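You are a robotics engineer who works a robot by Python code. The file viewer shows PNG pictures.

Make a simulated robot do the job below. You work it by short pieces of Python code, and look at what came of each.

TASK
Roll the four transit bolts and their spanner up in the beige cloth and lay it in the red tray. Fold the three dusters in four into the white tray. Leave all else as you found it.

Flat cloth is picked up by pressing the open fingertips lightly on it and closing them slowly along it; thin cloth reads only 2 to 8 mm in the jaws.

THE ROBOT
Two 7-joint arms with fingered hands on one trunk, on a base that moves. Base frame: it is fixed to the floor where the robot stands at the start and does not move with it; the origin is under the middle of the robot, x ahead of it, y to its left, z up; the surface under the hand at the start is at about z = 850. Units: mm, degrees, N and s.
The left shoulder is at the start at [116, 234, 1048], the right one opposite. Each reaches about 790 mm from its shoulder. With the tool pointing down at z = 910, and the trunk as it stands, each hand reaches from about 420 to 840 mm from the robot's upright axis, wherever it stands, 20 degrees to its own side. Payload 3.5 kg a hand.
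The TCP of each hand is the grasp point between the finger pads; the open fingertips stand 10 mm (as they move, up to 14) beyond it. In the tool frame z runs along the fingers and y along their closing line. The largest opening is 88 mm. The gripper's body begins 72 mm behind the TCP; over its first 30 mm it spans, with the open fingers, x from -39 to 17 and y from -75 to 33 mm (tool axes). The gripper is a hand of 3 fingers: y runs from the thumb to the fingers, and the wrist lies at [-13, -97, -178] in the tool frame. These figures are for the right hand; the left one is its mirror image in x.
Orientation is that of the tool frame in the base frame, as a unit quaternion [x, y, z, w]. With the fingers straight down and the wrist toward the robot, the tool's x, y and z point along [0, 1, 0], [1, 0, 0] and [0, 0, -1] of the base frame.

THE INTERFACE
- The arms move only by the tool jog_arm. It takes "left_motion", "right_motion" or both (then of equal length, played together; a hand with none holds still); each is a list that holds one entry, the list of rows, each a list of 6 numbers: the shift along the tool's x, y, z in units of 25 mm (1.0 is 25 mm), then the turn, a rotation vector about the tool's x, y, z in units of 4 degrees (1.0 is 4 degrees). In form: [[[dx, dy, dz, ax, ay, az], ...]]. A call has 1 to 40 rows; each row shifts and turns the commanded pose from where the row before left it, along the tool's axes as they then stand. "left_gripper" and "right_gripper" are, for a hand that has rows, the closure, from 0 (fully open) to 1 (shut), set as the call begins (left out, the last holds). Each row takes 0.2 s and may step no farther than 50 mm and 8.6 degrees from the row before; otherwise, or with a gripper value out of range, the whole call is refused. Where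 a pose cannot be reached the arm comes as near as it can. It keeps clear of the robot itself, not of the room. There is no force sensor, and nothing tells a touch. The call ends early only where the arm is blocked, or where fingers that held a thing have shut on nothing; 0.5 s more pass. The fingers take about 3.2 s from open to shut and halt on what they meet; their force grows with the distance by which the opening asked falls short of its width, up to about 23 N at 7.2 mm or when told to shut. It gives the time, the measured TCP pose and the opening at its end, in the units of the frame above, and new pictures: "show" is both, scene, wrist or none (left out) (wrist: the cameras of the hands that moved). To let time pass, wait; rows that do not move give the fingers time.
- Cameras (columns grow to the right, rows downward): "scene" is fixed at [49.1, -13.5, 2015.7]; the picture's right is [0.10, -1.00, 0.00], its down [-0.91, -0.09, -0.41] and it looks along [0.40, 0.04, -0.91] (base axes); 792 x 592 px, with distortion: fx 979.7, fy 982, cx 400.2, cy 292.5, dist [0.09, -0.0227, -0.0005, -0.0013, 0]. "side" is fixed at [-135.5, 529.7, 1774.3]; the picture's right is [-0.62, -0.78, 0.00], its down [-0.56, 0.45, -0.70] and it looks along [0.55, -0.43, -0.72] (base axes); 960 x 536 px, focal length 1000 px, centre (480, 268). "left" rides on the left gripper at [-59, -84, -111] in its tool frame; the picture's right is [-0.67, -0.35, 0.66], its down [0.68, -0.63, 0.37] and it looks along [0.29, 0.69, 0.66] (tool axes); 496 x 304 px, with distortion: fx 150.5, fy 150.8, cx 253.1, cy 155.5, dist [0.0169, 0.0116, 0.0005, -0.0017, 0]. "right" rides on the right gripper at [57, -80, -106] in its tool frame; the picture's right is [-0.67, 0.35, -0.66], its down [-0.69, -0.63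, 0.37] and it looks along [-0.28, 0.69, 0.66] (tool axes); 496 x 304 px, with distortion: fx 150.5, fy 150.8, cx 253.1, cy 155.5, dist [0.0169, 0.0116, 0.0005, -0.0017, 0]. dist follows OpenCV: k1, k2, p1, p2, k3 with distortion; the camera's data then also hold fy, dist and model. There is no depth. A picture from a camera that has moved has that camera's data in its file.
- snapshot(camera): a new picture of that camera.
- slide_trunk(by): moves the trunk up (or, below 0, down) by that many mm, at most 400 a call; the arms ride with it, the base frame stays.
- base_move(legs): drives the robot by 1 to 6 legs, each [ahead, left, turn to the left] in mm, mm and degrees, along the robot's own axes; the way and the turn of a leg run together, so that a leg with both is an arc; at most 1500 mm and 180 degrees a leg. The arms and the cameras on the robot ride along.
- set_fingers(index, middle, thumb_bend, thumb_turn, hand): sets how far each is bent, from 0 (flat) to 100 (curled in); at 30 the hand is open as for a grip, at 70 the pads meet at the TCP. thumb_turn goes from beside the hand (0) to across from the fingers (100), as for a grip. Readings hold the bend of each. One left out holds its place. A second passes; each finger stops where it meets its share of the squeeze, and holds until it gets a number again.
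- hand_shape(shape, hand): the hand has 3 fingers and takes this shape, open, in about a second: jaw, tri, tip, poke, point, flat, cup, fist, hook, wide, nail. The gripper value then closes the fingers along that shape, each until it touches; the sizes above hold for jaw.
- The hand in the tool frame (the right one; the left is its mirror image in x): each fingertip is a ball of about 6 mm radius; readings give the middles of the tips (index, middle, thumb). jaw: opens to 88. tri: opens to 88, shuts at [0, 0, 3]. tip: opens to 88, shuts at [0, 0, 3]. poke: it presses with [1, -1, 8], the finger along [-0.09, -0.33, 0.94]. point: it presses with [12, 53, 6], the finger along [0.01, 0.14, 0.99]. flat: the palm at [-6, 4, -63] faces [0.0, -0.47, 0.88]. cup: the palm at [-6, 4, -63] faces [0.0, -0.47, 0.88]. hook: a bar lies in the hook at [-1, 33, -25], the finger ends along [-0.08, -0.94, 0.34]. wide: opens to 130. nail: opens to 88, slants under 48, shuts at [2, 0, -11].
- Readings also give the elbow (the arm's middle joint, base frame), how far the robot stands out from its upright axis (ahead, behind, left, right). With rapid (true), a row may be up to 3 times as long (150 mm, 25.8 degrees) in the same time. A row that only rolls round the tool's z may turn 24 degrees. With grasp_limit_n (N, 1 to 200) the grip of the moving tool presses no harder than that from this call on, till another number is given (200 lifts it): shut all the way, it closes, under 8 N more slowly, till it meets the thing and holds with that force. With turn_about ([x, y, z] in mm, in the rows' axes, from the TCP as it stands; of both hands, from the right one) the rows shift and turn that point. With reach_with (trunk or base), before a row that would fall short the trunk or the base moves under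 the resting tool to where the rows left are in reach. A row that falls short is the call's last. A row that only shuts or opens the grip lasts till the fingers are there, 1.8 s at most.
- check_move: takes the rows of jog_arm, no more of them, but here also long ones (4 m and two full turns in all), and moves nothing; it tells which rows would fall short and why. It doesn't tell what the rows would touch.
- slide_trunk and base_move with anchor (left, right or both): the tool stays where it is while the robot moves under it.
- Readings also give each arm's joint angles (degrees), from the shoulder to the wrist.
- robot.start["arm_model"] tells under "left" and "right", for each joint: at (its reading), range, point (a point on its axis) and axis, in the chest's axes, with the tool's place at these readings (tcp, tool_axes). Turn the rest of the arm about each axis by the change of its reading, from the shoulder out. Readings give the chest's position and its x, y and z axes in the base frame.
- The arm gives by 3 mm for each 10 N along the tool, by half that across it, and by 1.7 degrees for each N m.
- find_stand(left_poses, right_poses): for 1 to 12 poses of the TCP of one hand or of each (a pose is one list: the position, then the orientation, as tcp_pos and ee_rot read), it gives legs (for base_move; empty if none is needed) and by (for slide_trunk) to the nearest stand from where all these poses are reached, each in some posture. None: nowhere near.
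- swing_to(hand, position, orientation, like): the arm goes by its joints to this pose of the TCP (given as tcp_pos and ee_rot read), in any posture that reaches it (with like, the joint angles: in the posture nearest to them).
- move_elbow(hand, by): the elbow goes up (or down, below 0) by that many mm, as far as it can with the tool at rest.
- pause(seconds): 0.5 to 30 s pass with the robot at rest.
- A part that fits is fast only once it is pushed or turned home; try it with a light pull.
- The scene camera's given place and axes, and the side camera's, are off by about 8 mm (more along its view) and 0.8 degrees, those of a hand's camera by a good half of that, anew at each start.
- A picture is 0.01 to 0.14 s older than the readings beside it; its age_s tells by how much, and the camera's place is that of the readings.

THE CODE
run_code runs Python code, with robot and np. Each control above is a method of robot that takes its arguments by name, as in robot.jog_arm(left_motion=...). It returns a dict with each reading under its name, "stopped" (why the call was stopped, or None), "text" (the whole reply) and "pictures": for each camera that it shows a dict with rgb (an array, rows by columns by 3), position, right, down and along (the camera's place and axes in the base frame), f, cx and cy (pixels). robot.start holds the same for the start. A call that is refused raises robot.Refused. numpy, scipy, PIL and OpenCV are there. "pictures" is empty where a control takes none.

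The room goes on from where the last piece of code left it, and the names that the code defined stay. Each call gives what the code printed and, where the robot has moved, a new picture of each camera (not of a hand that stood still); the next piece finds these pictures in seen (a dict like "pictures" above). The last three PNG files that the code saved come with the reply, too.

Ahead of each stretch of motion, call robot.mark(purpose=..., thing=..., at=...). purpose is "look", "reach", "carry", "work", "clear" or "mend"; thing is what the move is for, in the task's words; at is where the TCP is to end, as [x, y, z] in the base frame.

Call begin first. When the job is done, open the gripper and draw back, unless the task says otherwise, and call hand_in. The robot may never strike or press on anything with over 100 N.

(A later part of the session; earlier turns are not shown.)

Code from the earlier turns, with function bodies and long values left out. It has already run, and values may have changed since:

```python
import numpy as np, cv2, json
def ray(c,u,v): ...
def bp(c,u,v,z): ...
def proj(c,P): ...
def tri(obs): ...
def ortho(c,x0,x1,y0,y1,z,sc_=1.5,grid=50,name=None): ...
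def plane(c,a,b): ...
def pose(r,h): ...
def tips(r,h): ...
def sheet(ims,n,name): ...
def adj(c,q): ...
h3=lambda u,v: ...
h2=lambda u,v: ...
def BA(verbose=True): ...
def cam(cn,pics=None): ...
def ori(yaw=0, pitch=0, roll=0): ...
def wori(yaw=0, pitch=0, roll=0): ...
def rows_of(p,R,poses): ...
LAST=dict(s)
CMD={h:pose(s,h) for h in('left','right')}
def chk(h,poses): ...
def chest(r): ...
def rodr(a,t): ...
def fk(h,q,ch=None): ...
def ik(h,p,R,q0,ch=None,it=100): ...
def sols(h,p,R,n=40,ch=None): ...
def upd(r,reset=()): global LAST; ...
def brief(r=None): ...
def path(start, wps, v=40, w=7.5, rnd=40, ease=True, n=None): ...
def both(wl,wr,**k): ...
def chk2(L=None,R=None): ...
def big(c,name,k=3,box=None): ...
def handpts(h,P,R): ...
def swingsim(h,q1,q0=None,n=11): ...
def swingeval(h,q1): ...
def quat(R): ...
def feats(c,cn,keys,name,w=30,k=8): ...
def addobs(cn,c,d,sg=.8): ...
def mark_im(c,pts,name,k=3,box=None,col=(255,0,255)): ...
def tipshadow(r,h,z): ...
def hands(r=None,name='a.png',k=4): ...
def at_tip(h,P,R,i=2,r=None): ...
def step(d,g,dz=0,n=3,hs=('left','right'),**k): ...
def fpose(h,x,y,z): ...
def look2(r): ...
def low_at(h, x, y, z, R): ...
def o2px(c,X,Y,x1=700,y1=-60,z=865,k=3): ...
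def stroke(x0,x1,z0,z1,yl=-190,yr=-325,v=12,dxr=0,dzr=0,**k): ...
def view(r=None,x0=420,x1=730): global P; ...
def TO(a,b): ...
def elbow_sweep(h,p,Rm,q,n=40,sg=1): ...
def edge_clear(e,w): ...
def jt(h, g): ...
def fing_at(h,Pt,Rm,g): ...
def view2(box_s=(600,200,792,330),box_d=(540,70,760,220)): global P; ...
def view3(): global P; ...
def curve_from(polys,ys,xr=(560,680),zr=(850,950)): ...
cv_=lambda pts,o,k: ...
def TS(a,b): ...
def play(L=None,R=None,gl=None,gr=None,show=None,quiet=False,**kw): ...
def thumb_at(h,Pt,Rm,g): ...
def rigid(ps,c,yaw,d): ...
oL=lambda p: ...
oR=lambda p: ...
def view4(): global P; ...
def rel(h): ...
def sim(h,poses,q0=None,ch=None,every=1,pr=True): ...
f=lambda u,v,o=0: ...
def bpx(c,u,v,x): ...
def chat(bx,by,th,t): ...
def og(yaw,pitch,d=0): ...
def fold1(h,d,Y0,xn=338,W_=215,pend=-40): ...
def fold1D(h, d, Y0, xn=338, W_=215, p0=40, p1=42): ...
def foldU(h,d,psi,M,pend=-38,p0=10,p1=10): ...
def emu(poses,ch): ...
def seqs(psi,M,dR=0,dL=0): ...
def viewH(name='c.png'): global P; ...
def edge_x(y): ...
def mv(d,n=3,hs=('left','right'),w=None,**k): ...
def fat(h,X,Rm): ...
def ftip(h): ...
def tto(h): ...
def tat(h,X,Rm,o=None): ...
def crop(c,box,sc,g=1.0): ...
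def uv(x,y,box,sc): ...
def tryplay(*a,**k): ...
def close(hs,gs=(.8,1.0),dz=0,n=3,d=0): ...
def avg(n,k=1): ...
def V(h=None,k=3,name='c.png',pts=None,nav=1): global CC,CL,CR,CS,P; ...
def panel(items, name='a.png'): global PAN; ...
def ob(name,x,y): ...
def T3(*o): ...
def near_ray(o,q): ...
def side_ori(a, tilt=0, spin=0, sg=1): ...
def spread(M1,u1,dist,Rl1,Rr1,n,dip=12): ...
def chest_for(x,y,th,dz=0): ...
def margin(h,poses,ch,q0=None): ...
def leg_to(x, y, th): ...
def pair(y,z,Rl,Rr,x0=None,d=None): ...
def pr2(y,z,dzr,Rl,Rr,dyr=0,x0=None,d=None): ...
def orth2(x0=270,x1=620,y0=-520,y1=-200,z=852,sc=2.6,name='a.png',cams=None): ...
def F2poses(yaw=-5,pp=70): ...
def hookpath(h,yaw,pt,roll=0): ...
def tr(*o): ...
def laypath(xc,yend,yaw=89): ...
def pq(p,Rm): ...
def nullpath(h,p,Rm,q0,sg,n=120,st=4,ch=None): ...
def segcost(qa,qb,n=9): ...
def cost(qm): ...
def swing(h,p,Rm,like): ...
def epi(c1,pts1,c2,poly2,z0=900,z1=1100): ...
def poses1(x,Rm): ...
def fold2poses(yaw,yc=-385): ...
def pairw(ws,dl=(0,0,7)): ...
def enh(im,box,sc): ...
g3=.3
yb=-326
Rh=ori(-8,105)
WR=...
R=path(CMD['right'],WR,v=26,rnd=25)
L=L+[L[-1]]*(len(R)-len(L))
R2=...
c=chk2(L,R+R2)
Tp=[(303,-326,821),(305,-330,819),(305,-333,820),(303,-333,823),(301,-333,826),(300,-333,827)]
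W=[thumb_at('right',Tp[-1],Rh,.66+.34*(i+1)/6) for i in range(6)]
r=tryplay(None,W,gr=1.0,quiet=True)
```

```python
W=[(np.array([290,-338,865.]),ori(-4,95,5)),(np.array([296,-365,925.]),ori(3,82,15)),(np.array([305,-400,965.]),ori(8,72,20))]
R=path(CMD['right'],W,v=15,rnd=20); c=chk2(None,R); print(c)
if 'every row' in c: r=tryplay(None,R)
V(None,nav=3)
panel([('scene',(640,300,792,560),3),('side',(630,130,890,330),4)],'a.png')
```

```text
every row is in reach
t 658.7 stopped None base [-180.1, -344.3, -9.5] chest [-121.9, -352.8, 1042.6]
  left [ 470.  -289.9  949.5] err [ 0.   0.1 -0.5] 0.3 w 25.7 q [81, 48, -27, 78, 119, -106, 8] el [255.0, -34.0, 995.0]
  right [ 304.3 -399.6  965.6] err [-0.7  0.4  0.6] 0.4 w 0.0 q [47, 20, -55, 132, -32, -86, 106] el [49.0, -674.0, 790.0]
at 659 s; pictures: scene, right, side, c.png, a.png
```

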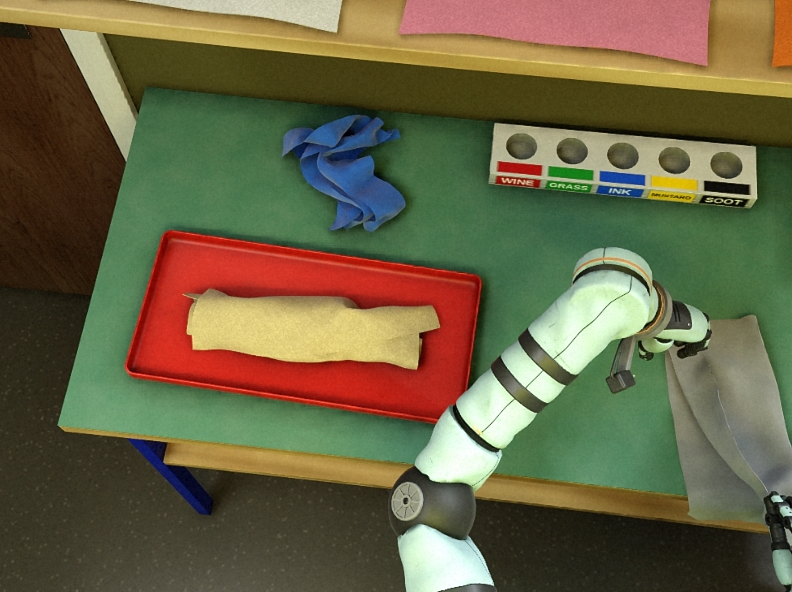

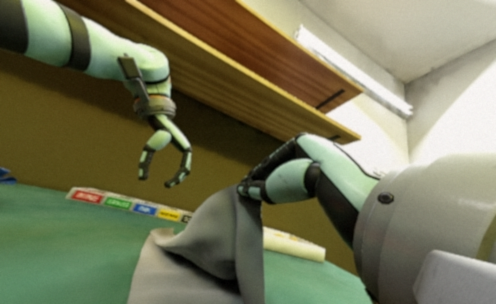

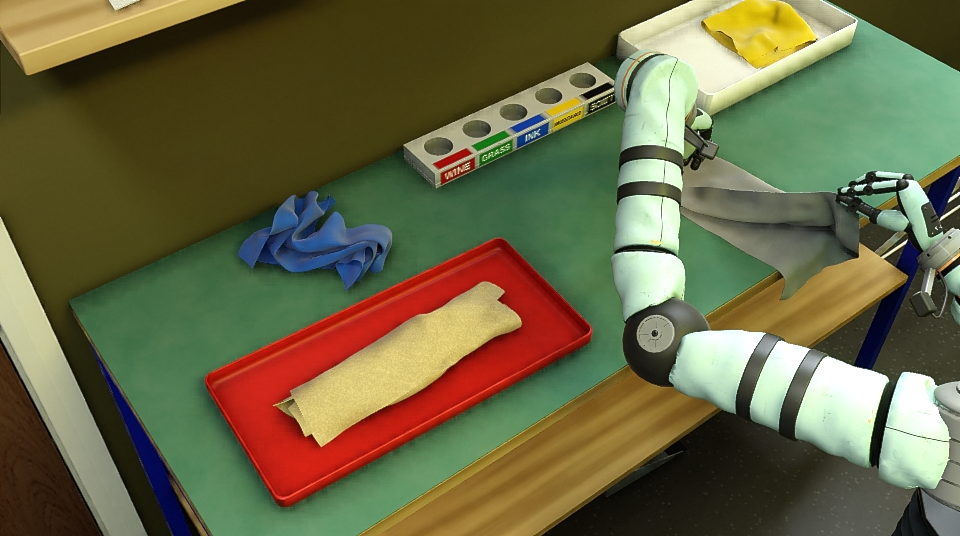

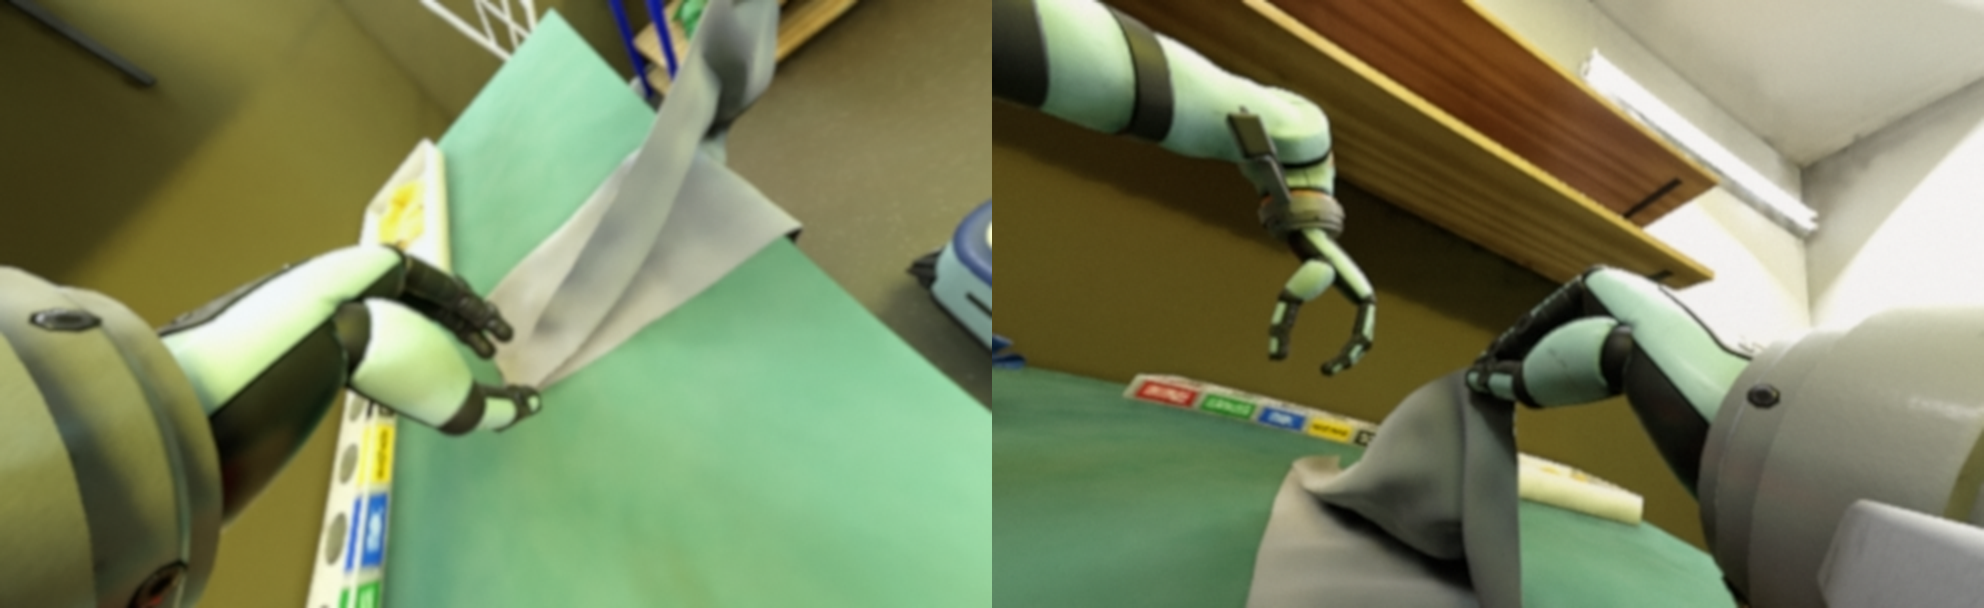

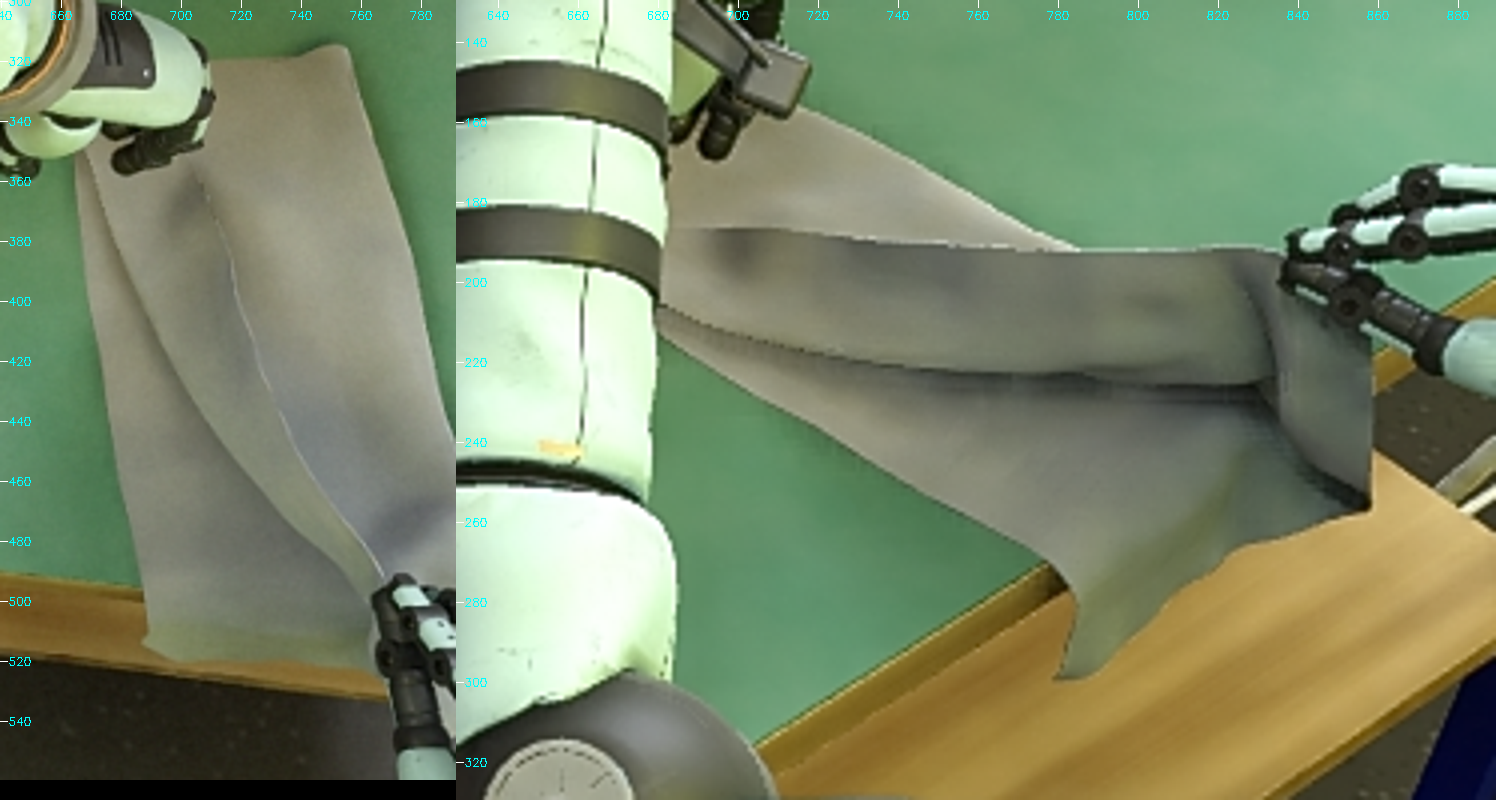

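```python
import inspect,time
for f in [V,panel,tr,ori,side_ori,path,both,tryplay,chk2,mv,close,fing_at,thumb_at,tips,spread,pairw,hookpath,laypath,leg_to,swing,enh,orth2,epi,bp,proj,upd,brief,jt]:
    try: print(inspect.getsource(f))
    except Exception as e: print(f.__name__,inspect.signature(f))
```

```text
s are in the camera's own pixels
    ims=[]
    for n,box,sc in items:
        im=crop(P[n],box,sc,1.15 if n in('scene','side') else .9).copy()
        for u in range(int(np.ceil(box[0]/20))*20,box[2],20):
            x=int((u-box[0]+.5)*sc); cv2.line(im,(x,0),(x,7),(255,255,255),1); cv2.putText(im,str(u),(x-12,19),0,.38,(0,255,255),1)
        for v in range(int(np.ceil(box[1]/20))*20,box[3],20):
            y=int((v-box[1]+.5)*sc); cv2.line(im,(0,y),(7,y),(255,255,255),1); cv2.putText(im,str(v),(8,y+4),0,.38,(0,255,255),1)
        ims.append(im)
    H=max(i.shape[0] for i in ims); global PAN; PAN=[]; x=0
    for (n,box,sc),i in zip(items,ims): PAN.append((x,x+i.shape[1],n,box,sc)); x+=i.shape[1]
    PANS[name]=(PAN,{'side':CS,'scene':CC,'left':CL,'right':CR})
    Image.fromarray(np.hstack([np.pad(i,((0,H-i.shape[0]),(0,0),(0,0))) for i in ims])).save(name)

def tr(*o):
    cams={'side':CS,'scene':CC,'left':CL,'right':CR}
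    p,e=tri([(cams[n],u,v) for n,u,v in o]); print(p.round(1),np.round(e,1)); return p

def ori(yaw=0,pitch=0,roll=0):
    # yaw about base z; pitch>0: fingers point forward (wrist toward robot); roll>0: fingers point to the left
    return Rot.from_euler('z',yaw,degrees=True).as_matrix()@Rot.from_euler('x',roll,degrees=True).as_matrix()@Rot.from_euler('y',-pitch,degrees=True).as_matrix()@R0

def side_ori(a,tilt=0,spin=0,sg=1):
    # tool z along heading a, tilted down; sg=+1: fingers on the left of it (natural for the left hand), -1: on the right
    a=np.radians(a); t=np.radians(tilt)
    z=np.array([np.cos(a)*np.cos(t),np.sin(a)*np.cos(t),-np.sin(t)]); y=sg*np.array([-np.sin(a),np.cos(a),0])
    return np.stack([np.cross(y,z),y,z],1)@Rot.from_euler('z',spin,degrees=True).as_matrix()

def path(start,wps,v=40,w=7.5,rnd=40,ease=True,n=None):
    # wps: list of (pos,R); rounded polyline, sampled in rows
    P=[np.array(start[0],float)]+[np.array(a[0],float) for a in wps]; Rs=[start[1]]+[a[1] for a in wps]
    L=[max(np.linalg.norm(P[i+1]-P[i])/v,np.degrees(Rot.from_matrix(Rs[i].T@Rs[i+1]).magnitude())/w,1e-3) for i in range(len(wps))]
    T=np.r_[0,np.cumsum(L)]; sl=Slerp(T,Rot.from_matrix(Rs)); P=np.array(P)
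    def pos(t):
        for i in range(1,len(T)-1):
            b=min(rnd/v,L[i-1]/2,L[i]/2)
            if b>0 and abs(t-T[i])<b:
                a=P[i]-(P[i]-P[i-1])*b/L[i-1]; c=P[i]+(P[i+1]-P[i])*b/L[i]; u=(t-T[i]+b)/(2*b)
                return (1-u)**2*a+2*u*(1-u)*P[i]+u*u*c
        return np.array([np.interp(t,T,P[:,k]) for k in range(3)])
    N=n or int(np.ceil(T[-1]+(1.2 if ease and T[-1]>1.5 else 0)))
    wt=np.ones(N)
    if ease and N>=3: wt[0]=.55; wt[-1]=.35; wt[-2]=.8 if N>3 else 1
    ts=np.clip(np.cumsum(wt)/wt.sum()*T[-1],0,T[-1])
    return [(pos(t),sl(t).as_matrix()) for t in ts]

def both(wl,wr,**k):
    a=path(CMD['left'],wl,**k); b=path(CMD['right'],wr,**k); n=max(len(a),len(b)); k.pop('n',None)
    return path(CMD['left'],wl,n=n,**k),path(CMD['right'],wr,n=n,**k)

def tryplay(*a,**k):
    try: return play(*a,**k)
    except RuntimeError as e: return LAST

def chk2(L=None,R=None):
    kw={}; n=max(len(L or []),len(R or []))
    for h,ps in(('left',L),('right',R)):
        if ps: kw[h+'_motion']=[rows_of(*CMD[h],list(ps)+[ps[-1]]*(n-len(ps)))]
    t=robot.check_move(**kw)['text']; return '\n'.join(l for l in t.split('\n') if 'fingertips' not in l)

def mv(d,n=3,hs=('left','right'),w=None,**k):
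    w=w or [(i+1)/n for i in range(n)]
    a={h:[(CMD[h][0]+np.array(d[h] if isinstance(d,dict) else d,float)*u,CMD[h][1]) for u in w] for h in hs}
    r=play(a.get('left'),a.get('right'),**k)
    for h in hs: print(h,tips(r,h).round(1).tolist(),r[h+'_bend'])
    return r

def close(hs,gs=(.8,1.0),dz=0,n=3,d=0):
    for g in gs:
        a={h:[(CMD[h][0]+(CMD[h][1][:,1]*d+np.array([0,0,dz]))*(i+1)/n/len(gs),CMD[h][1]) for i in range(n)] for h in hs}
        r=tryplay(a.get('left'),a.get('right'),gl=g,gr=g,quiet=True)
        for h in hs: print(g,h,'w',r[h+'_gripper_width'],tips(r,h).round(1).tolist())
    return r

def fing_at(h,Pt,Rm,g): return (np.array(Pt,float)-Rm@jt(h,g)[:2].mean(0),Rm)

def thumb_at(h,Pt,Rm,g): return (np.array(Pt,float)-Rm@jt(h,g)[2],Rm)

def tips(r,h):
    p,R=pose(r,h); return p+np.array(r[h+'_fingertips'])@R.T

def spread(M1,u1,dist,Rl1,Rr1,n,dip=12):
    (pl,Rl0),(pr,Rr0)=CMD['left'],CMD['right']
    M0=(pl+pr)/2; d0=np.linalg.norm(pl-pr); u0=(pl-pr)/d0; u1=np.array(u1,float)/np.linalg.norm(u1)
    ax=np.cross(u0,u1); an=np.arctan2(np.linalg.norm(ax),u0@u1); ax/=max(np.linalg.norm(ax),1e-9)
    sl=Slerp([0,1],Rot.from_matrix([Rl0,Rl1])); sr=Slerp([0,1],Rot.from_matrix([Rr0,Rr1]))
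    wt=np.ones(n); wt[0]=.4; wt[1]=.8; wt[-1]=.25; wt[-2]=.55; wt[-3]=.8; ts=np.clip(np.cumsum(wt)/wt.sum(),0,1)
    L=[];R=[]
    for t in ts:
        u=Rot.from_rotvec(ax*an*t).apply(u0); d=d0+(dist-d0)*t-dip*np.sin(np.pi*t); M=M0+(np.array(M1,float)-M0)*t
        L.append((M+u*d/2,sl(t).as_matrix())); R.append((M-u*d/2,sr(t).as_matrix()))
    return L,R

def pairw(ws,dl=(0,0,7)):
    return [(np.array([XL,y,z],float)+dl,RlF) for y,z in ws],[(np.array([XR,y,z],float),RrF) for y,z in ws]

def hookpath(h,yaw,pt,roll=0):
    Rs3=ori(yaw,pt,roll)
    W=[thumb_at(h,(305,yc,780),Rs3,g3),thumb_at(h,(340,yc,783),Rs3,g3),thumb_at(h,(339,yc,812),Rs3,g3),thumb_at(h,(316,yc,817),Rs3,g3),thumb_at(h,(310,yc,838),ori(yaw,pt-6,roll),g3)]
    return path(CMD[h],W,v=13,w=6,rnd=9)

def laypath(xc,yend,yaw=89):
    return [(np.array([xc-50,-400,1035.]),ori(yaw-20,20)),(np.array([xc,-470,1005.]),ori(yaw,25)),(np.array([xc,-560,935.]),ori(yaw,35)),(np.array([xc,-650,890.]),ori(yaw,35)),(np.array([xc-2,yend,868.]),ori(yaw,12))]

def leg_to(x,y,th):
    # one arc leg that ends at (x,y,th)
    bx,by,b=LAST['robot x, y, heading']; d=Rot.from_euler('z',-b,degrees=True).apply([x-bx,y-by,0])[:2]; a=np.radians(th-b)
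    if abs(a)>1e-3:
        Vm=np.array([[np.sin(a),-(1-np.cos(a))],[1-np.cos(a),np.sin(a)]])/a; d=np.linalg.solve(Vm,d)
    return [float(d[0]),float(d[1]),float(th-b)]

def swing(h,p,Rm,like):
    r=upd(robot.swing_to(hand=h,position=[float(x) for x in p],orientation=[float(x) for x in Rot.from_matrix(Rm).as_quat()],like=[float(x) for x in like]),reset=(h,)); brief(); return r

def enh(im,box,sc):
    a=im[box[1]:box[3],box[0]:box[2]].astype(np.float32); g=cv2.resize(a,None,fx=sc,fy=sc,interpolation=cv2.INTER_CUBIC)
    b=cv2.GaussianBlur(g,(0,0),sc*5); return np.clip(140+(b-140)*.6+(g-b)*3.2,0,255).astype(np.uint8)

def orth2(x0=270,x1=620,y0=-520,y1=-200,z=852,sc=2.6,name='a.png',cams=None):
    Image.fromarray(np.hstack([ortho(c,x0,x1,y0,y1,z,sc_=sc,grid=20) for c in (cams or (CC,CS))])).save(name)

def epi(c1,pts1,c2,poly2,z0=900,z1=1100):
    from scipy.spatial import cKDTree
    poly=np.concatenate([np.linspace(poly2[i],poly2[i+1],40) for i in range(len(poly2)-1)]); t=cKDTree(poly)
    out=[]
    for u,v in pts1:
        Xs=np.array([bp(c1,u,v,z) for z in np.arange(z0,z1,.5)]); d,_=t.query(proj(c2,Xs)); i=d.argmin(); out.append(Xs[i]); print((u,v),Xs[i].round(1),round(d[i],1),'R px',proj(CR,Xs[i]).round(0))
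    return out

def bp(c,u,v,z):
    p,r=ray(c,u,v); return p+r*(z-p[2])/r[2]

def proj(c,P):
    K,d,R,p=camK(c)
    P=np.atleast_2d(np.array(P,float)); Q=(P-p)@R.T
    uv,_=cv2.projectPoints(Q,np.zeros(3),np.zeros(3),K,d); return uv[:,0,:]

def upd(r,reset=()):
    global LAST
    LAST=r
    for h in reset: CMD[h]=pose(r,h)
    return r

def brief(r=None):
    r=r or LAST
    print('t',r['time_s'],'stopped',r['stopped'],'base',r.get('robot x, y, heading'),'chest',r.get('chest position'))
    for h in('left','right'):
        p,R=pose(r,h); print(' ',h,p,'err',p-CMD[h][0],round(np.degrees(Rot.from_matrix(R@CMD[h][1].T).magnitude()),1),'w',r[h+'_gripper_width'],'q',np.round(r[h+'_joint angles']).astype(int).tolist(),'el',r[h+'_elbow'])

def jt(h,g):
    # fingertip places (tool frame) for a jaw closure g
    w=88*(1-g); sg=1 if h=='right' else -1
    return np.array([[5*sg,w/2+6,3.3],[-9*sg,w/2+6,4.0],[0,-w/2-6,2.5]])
at 659 s; pictures: none, as the robot has not moved
```

```python
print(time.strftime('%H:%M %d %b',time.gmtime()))
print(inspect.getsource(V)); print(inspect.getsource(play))
V(None)
brief()
panel([('scene',(560,250,792,520),3.5),('side',(560,150,900,480),3)],'a.png')
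panel([('left',(0,0,496,304),2),('right',(0,0,496,304),2)],'b.png')
```

```text
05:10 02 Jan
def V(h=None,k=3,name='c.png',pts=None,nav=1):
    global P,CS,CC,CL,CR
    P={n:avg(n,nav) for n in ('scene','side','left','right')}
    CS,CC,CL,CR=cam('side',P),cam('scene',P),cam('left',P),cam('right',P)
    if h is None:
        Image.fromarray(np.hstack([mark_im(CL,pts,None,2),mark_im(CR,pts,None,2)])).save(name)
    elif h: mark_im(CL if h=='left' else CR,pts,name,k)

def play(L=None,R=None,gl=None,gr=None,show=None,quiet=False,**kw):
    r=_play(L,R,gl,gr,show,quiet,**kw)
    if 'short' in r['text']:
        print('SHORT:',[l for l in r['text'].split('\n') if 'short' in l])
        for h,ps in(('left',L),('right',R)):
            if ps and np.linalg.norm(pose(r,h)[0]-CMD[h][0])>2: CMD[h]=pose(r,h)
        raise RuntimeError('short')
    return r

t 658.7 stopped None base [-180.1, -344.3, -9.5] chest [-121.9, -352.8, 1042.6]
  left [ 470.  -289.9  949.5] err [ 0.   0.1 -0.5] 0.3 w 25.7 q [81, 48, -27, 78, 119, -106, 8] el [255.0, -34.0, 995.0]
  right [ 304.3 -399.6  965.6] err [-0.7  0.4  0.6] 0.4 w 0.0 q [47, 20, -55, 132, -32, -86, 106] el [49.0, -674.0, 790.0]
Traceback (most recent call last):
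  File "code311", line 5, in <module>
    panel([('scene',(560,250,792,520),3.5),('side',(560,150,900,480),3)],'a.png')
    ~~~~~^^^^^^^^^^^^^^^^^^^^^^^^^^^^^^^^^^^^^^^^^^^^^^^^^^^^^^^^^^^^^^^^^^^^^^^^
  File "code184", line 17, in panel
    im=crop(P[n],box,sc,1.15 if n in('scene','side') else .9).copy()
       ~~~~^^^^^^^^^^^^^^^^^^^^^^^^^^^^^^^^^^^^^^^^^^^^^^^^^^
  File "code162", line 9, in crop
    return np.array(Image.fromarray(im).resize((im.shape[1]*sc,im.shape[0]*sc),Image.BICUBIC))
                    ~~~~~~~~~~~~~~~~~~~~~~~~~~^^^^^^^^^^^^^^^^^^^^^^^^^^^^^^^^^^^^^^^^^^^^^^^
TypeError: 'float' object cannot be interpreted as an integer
at 659 s; pictures: c.png
```

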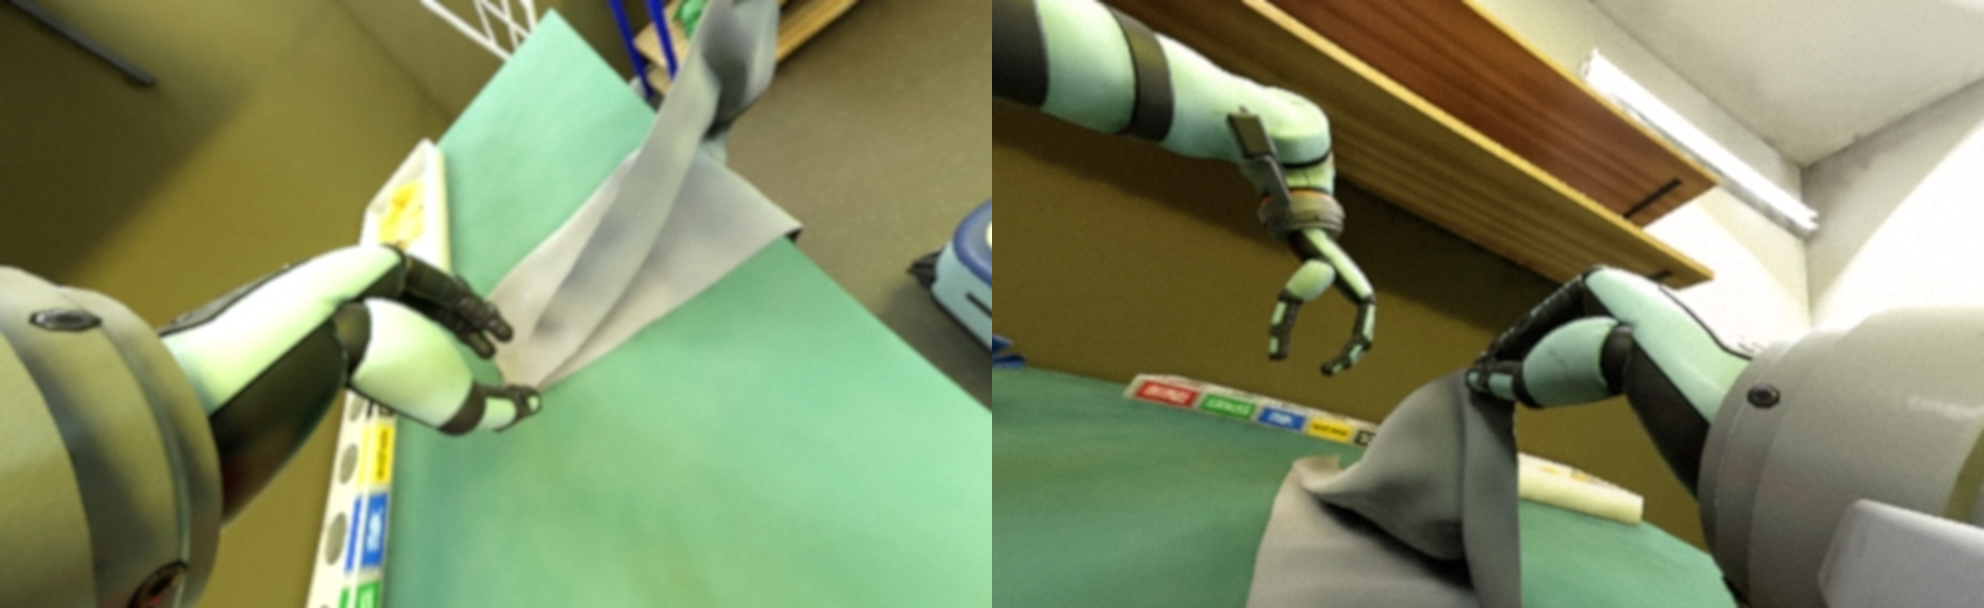

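```python
V(False,nav=4)
panel([('scene',(560,250,792,520),3),('side',(560,150,900,480),3)],'a.png')
panel([('left',(220,0,420,220),4),('right',(100,140,300,304),5)],'b.png')
```

```text
at 659 s; pictures: a.png, b.png
```

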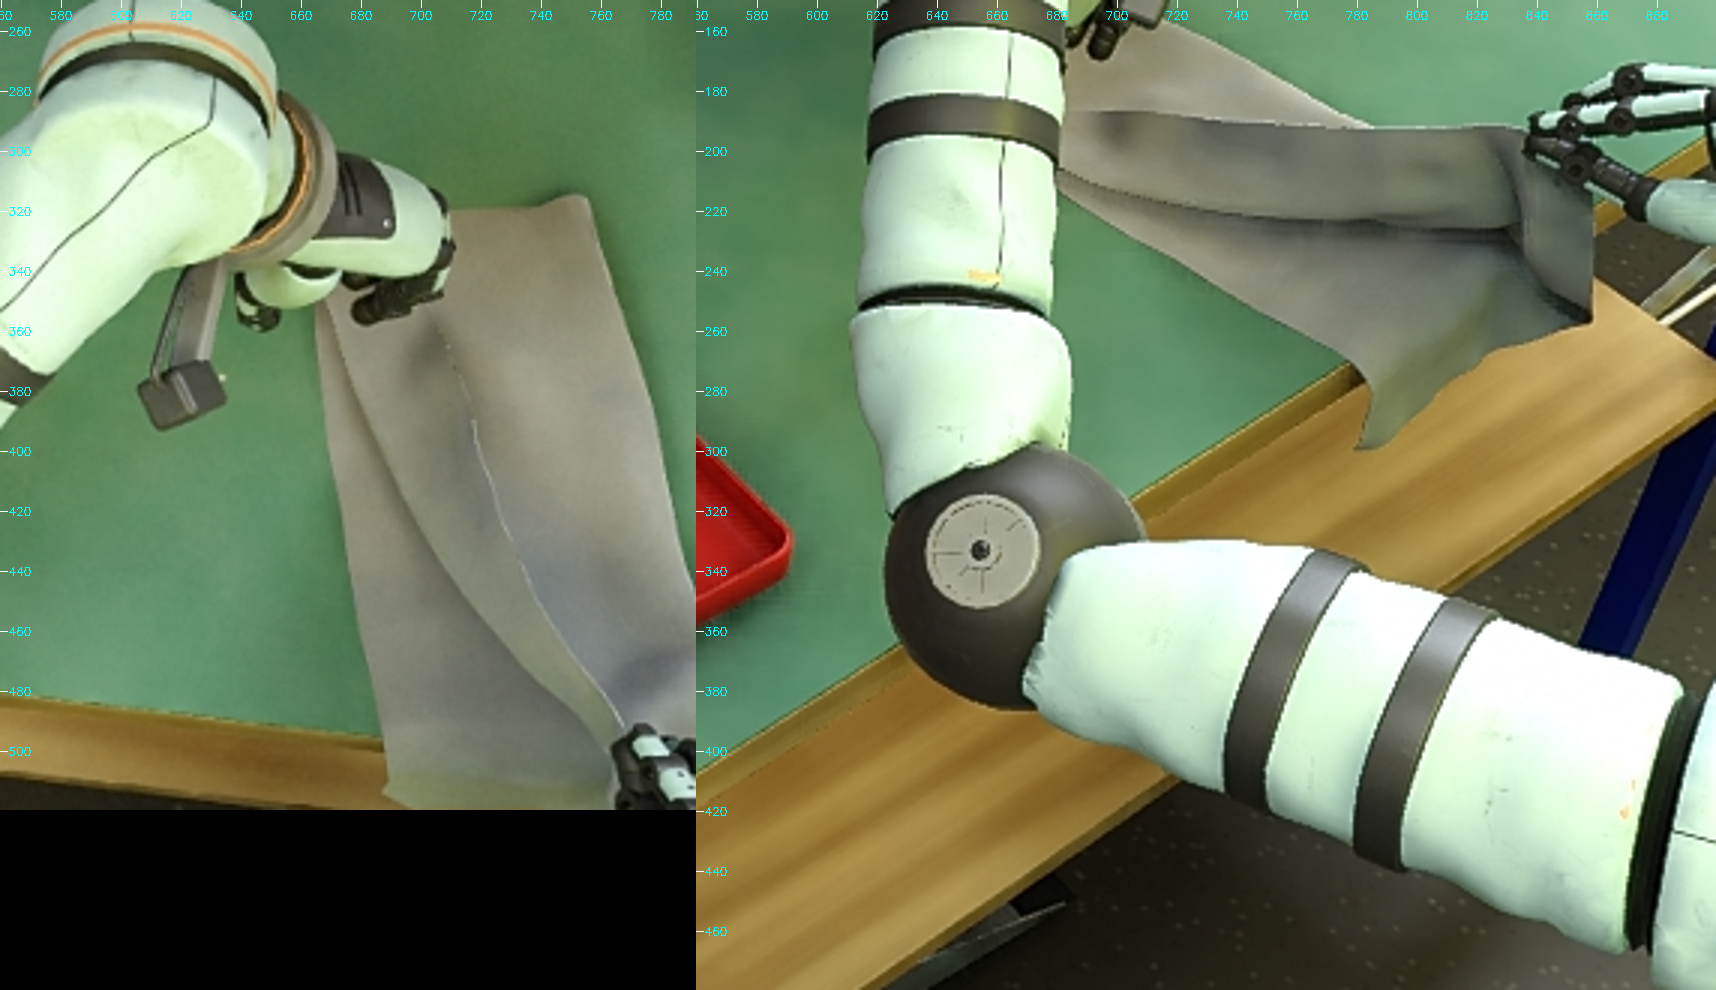

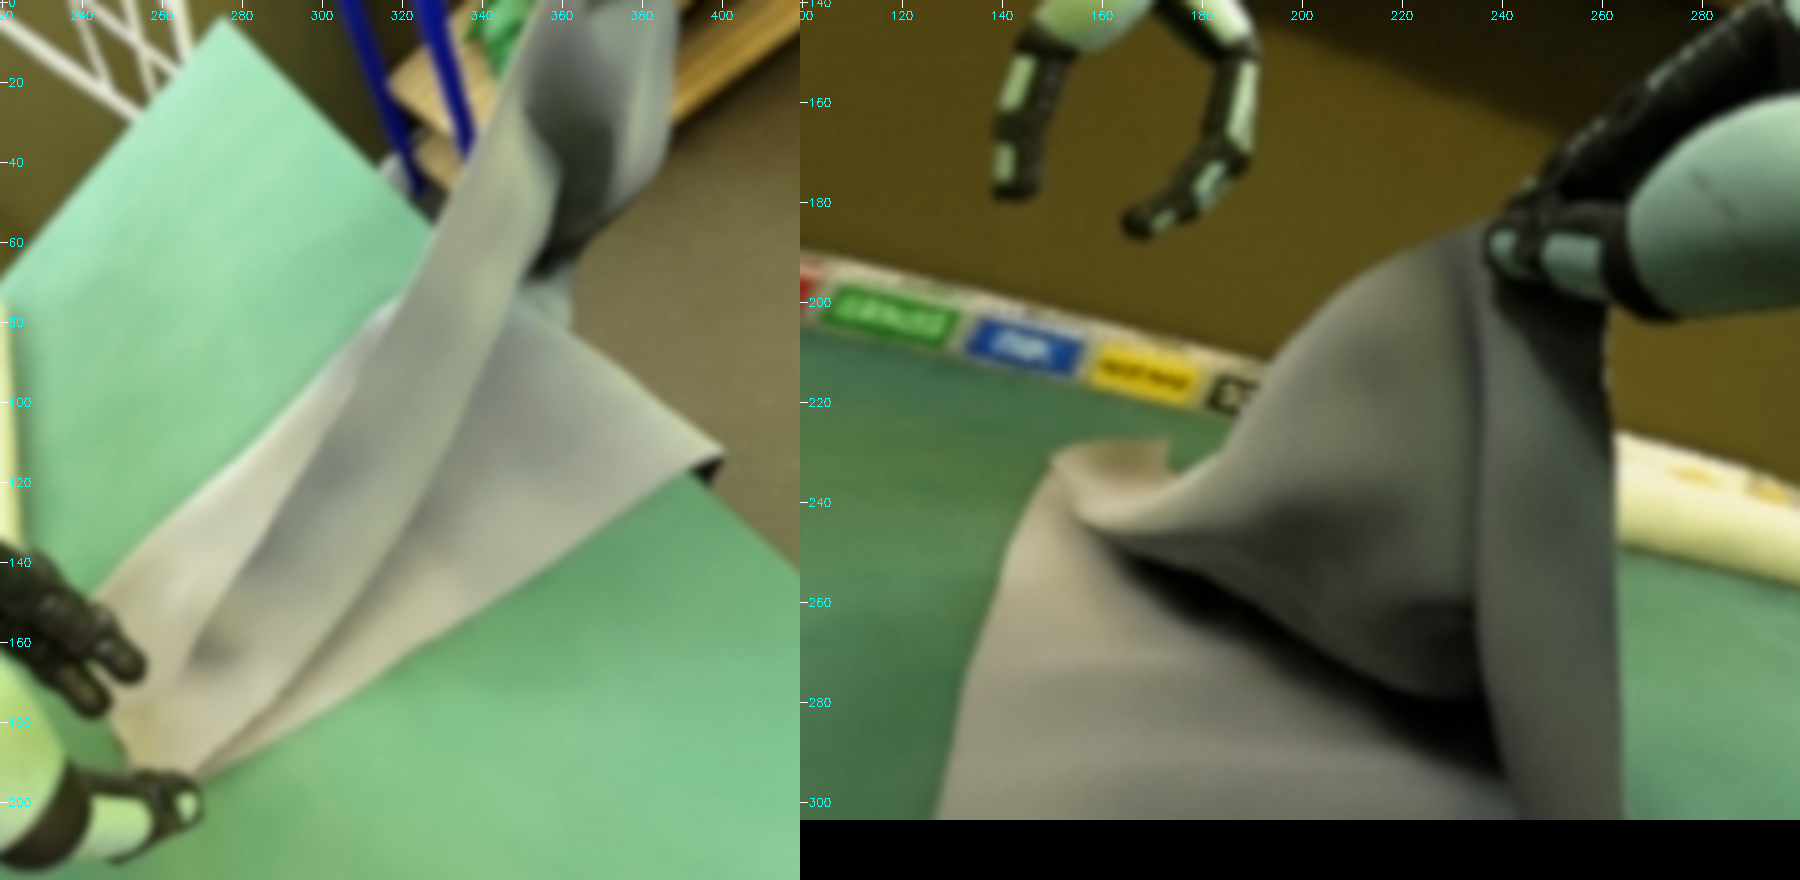

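```python
sc_edge=[(708,362),(713,378),(717,392),(724,418),(735,440),(747,462),(760,480)]
side_edge=[(670,187),(683,187),(700,186),(730,189),(780,192),(825,191),(835,195)]
left_edge=[(258,180),(265,163),(272,150),(290,122),(305,100),(320,75),(335,45),(350,10)]
print('edge scene-side'); E=epi(CC,sc_edge,CS,side_edge,845,1000)
print('edge scene-left'); E2=epi(CC,sc_edge,CL,left_edge,845,1000)
print('crease')
sc_cr=[(670,355),(680,385),(692,410),(707,437),(725,463),(745,485)]
side_cr=[(670,203),(683,207),(700,213),(730,218),(770,224),(810,226),(830,227)]
left_cr=[(268,194),(285,176),(303,155),(320,130),(335,102),(347,75),(358,50)]
E3=epi(CC,sc_cr,CS,side_cr,845,1000);E4=epi(CC,sc_cr,CL,left_cr,845,1000)
for n,c,pts in(('scene',CC,[(665,350),(688,513),(753,314),(710,319),(791,450)]),):
    for u,v in pts: print((u,v),bp(c,u,v,853).round(0))
print(tips(LAST,'left'))
orth2(270,620,-520,-250,853,2.6,'a.png',cams=(CC,CL))
```

```text
edge scene-side
(708, 362) [ 492.8 -362.8  867. ] 0.2 R px [[179. 237.]]
(713, 378) [ 467.6 -363.8  880.5] 0.3 R px [[183. 232.]]
(717, 392) [ 445.9 -363.8  893. ] 0.1 R px [[186. 227.]]
(724, 418) [ 406.6 -362.4  918. ] 0.1 R px [[192. 214.]]
(735, 440) [ 377.5 -368.6  932.5] 0.1 R px [[202. 206.]]
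(747, 462) [ 348.8 -374.4  950. ] 0.3 R px [[215. 195.]]
(760, 480) [ 327.6 -383.4  960. ] 0.3 R px [[229. 188.]]
edge scene-left
(708, 362) [ 489.8 -360.4  875. ] 0.2 R px [[180. 232.]]
(713, 378) [ 463.4 -360.2  892. ] 0.3 R px [[184. 225.]]
(717, 392) [ 441.7 -360.1  905. ] 0.1 R px [[187. 219.]]
(724, 418) [ 404.  -359.9  926. ] 0.1 R px [[193. 208.]]
(735, 440) [ 376.9 -368.   934.5] 0.1 R px [[203. 205.]]
(747, 462) [ 348.8 -374.4  950. ] 0.1 R px [[215. 195.]]
(760, 480) [ 327.5 -383.3  960.5] 1.2 R px [[229. 188.]]
crease
(670, 355) [ 505.  -321.8  848.5] 0.0 R px [[151. 242.]]
(680, 385) [ 463.8 -330.9  856. ] 0.2 R px [[154. 245.]]
(692, 410) [ 429.6 -341.3  866.5] 0.2 R px [[162. 246.]]
(707, 437) [ 394.8 -354.6  876.5] 0.1 R px [[173. 248.]]
(725, 463) [ 363.6 -371.7  883.5] 0.3 R px [[189. 252.]]
(745, 485) [ 338.7 -391.2  888.5] 0.3 R px [[211. 259.]]
(670, 355) [ 501.5 -319.4  857.5] 0.3 R px [[152. 237.]]
(680, 385) [ 458.2 -326.5  872. ] 0.2 R px [[156. 235.]]
(692, 410) [ 426.5 -338.6  876. ] 0.1 R px [[163. 239.]]
(707, 437) [ 390.1 -350.   892. ] 0.1 R px [[174. 234.]]
(725, 463) [ 353.5 -360.   920.5] 0.1 R px [[193. 217.]]
(745, 485) [ 329.5 -379.   925. ] 0.5 R px [[214. 220.]]
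(665, 350) [ 509. -315.  853.]
(688, 513) [ 309. -335.  853.]
(753, 314) [ 568. -426.  853.]
(710, 319) [ 556. -372.  853.]
(791, 450) [ 395. -460.  853.]
[[ 469.6 -309.1  946. ]
 [ 484.9 -306.5  945.9]
 [ 464.6 -270.6  945.7]]
at 659 s; pictures: a.png
```

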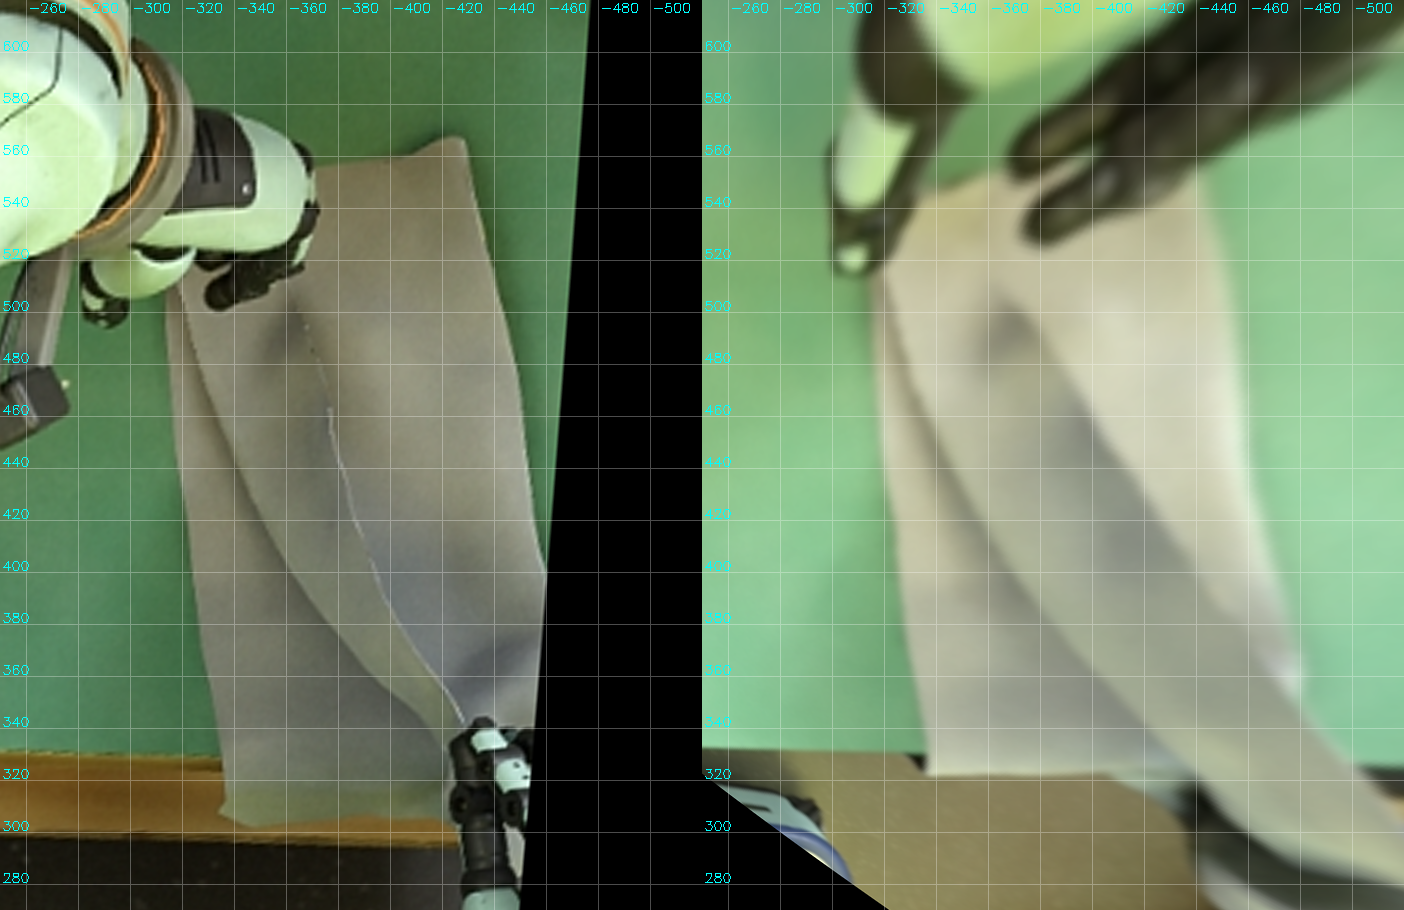

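```python
for yw,pt in((-85,-15),(-80,-12),(-75,-10),(-75,0)):
    Rl=ori(yw,pt)
    L=path(CMD['left'],[((464,-352,935),Rl),((464,-357,873),Rl),((470,-348,873),Rl),((530,-336,872),Rl),((535,-440,975),ori(yw,pt+15))],v=28,w=5,rnd=20)
    print(yw,pt,chk2(L,None))
print([ (j['range']) for j in robot.start['arm_model']['left']['joints']] if 'joints' in robot.start['arm_model']['left'] else robot.start['arm_model']['left'])
```

```text
-85 -15 left hand would fall short: row 11, 12, 13, 14 (row 11: the arm is stretched; short by 9.0 mm and 1.0 degrees; no clear posture reaches the last pose from here; it does with the base 100.0 mm ahead and 0.0 to the left; it does with the tool turned by [3.0, -30.0, 0.0] degrees about the base axes; with reach_with the robot looks for a place from which the rows are in reach)
-80 -12 left hand would fall short: row 13 (row 13: the arm is stretched; short by 13.0 mm and 1.0 degrees; the last pose is in reach with the trunk moved by -50.0 mm; with reach_with the robot looks for a place from which the rows are in reach)
-75 -10 every row is in reach
-75 0 every row is in reach
{'at': [93.97, 91.92, -35.97, 114.41, 127.54, -114.36, 85.76], 'range': [[-66.0, 170.0], [-23.0, 147.0], [-147.0, 147.0], [2.0, 144.0], [-164.0, 164.0], [-164.0, 164.0], [-172.0, 172.0]], 'point': [[35.4, 172.3, 0.4], [55.2, 233.3, 20.9], [78.8, 316.1, 48.4], [148.5, 497.7, 134.6], [193.7, 449.2, 204.0], [262.3, 305.1, 314.9], [306.4, 305.1, 282.0]], 'axis': [[0.0014, -0.9551, -0.2962], [-0.0731, -0.2955, 0.9525], [-0.2613, -0.9161, -0.3042], [0.8219, -0.0459, -0.5678], [-0.3529, 0.7414, -0.5708], [-0.9172, -0.0646, -0.3932], [-0.8016, -0.001, 0.5979]], 'slides': [False, False, False, False, False, False, False], 'tcp': [405.2, 292.6, 171.4], 'tool_axes': [[-0.0009,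 1.0, 0.0004], [0.9599, 0.0007, 0.2804], [0.2804, 0.0007, -0.9599]]}
at 659 s; pictures: scene, side
```

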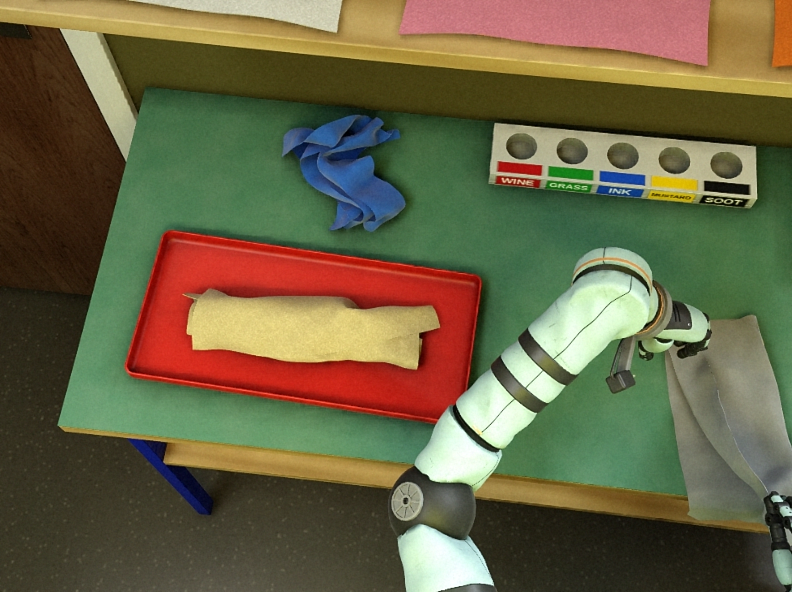

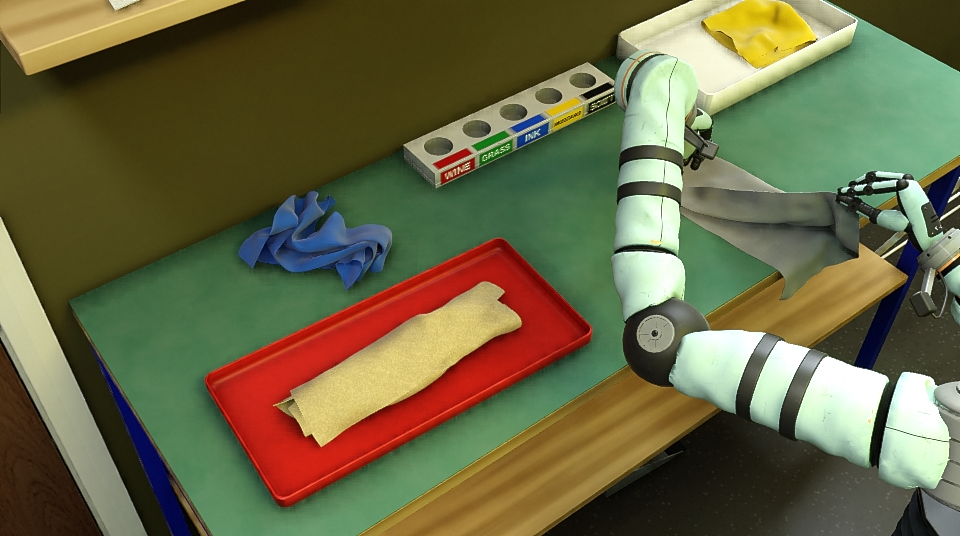

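```python
robot.mark(purpose='mend',thing='grey duster, far corner of the top layer',at=[530,-336,872])
Rl=ori(-75,-10)
L=path(CMD['left'],[((460,-354,938),Rl),((460,-358,873),Rl)],v=26,w=5,rnd=25)
r=tryplay(L,None,gl=.52,quiet=True); brief(); print(tips(r,'left'))
V(False)
panel([('left',(200,60,400,240),4),('right',(100,140,300,304),5)],'b.png')
```

```text
t 661.3 stopped None base [-180.1, -344.4, -9.5] chest [-121.8, -353.0, 1042.5]
  left [ 460.1 -357.3  872.6] err [ 0.1  0.7 -0.4] 0.3 w 41.6 q [83, 37, -38, 74, 108, -104, 11] el [265.0, -92.0, 977.0]
  right [ 304.4 -399.9  965.4] err [-0.6  0.1  0.4] 0.5 w 0.0 q [47, 20, -56, 132, -32, -86, 106] el [49.0, -673.0, 790.0]
[[ 463.  -384.1  864.1]
 [ 475.9 -380.7  864.5]
 [ 453.1 -329.6  873.6]]
at 661 s; pictures: scene, left, side, b.png
```

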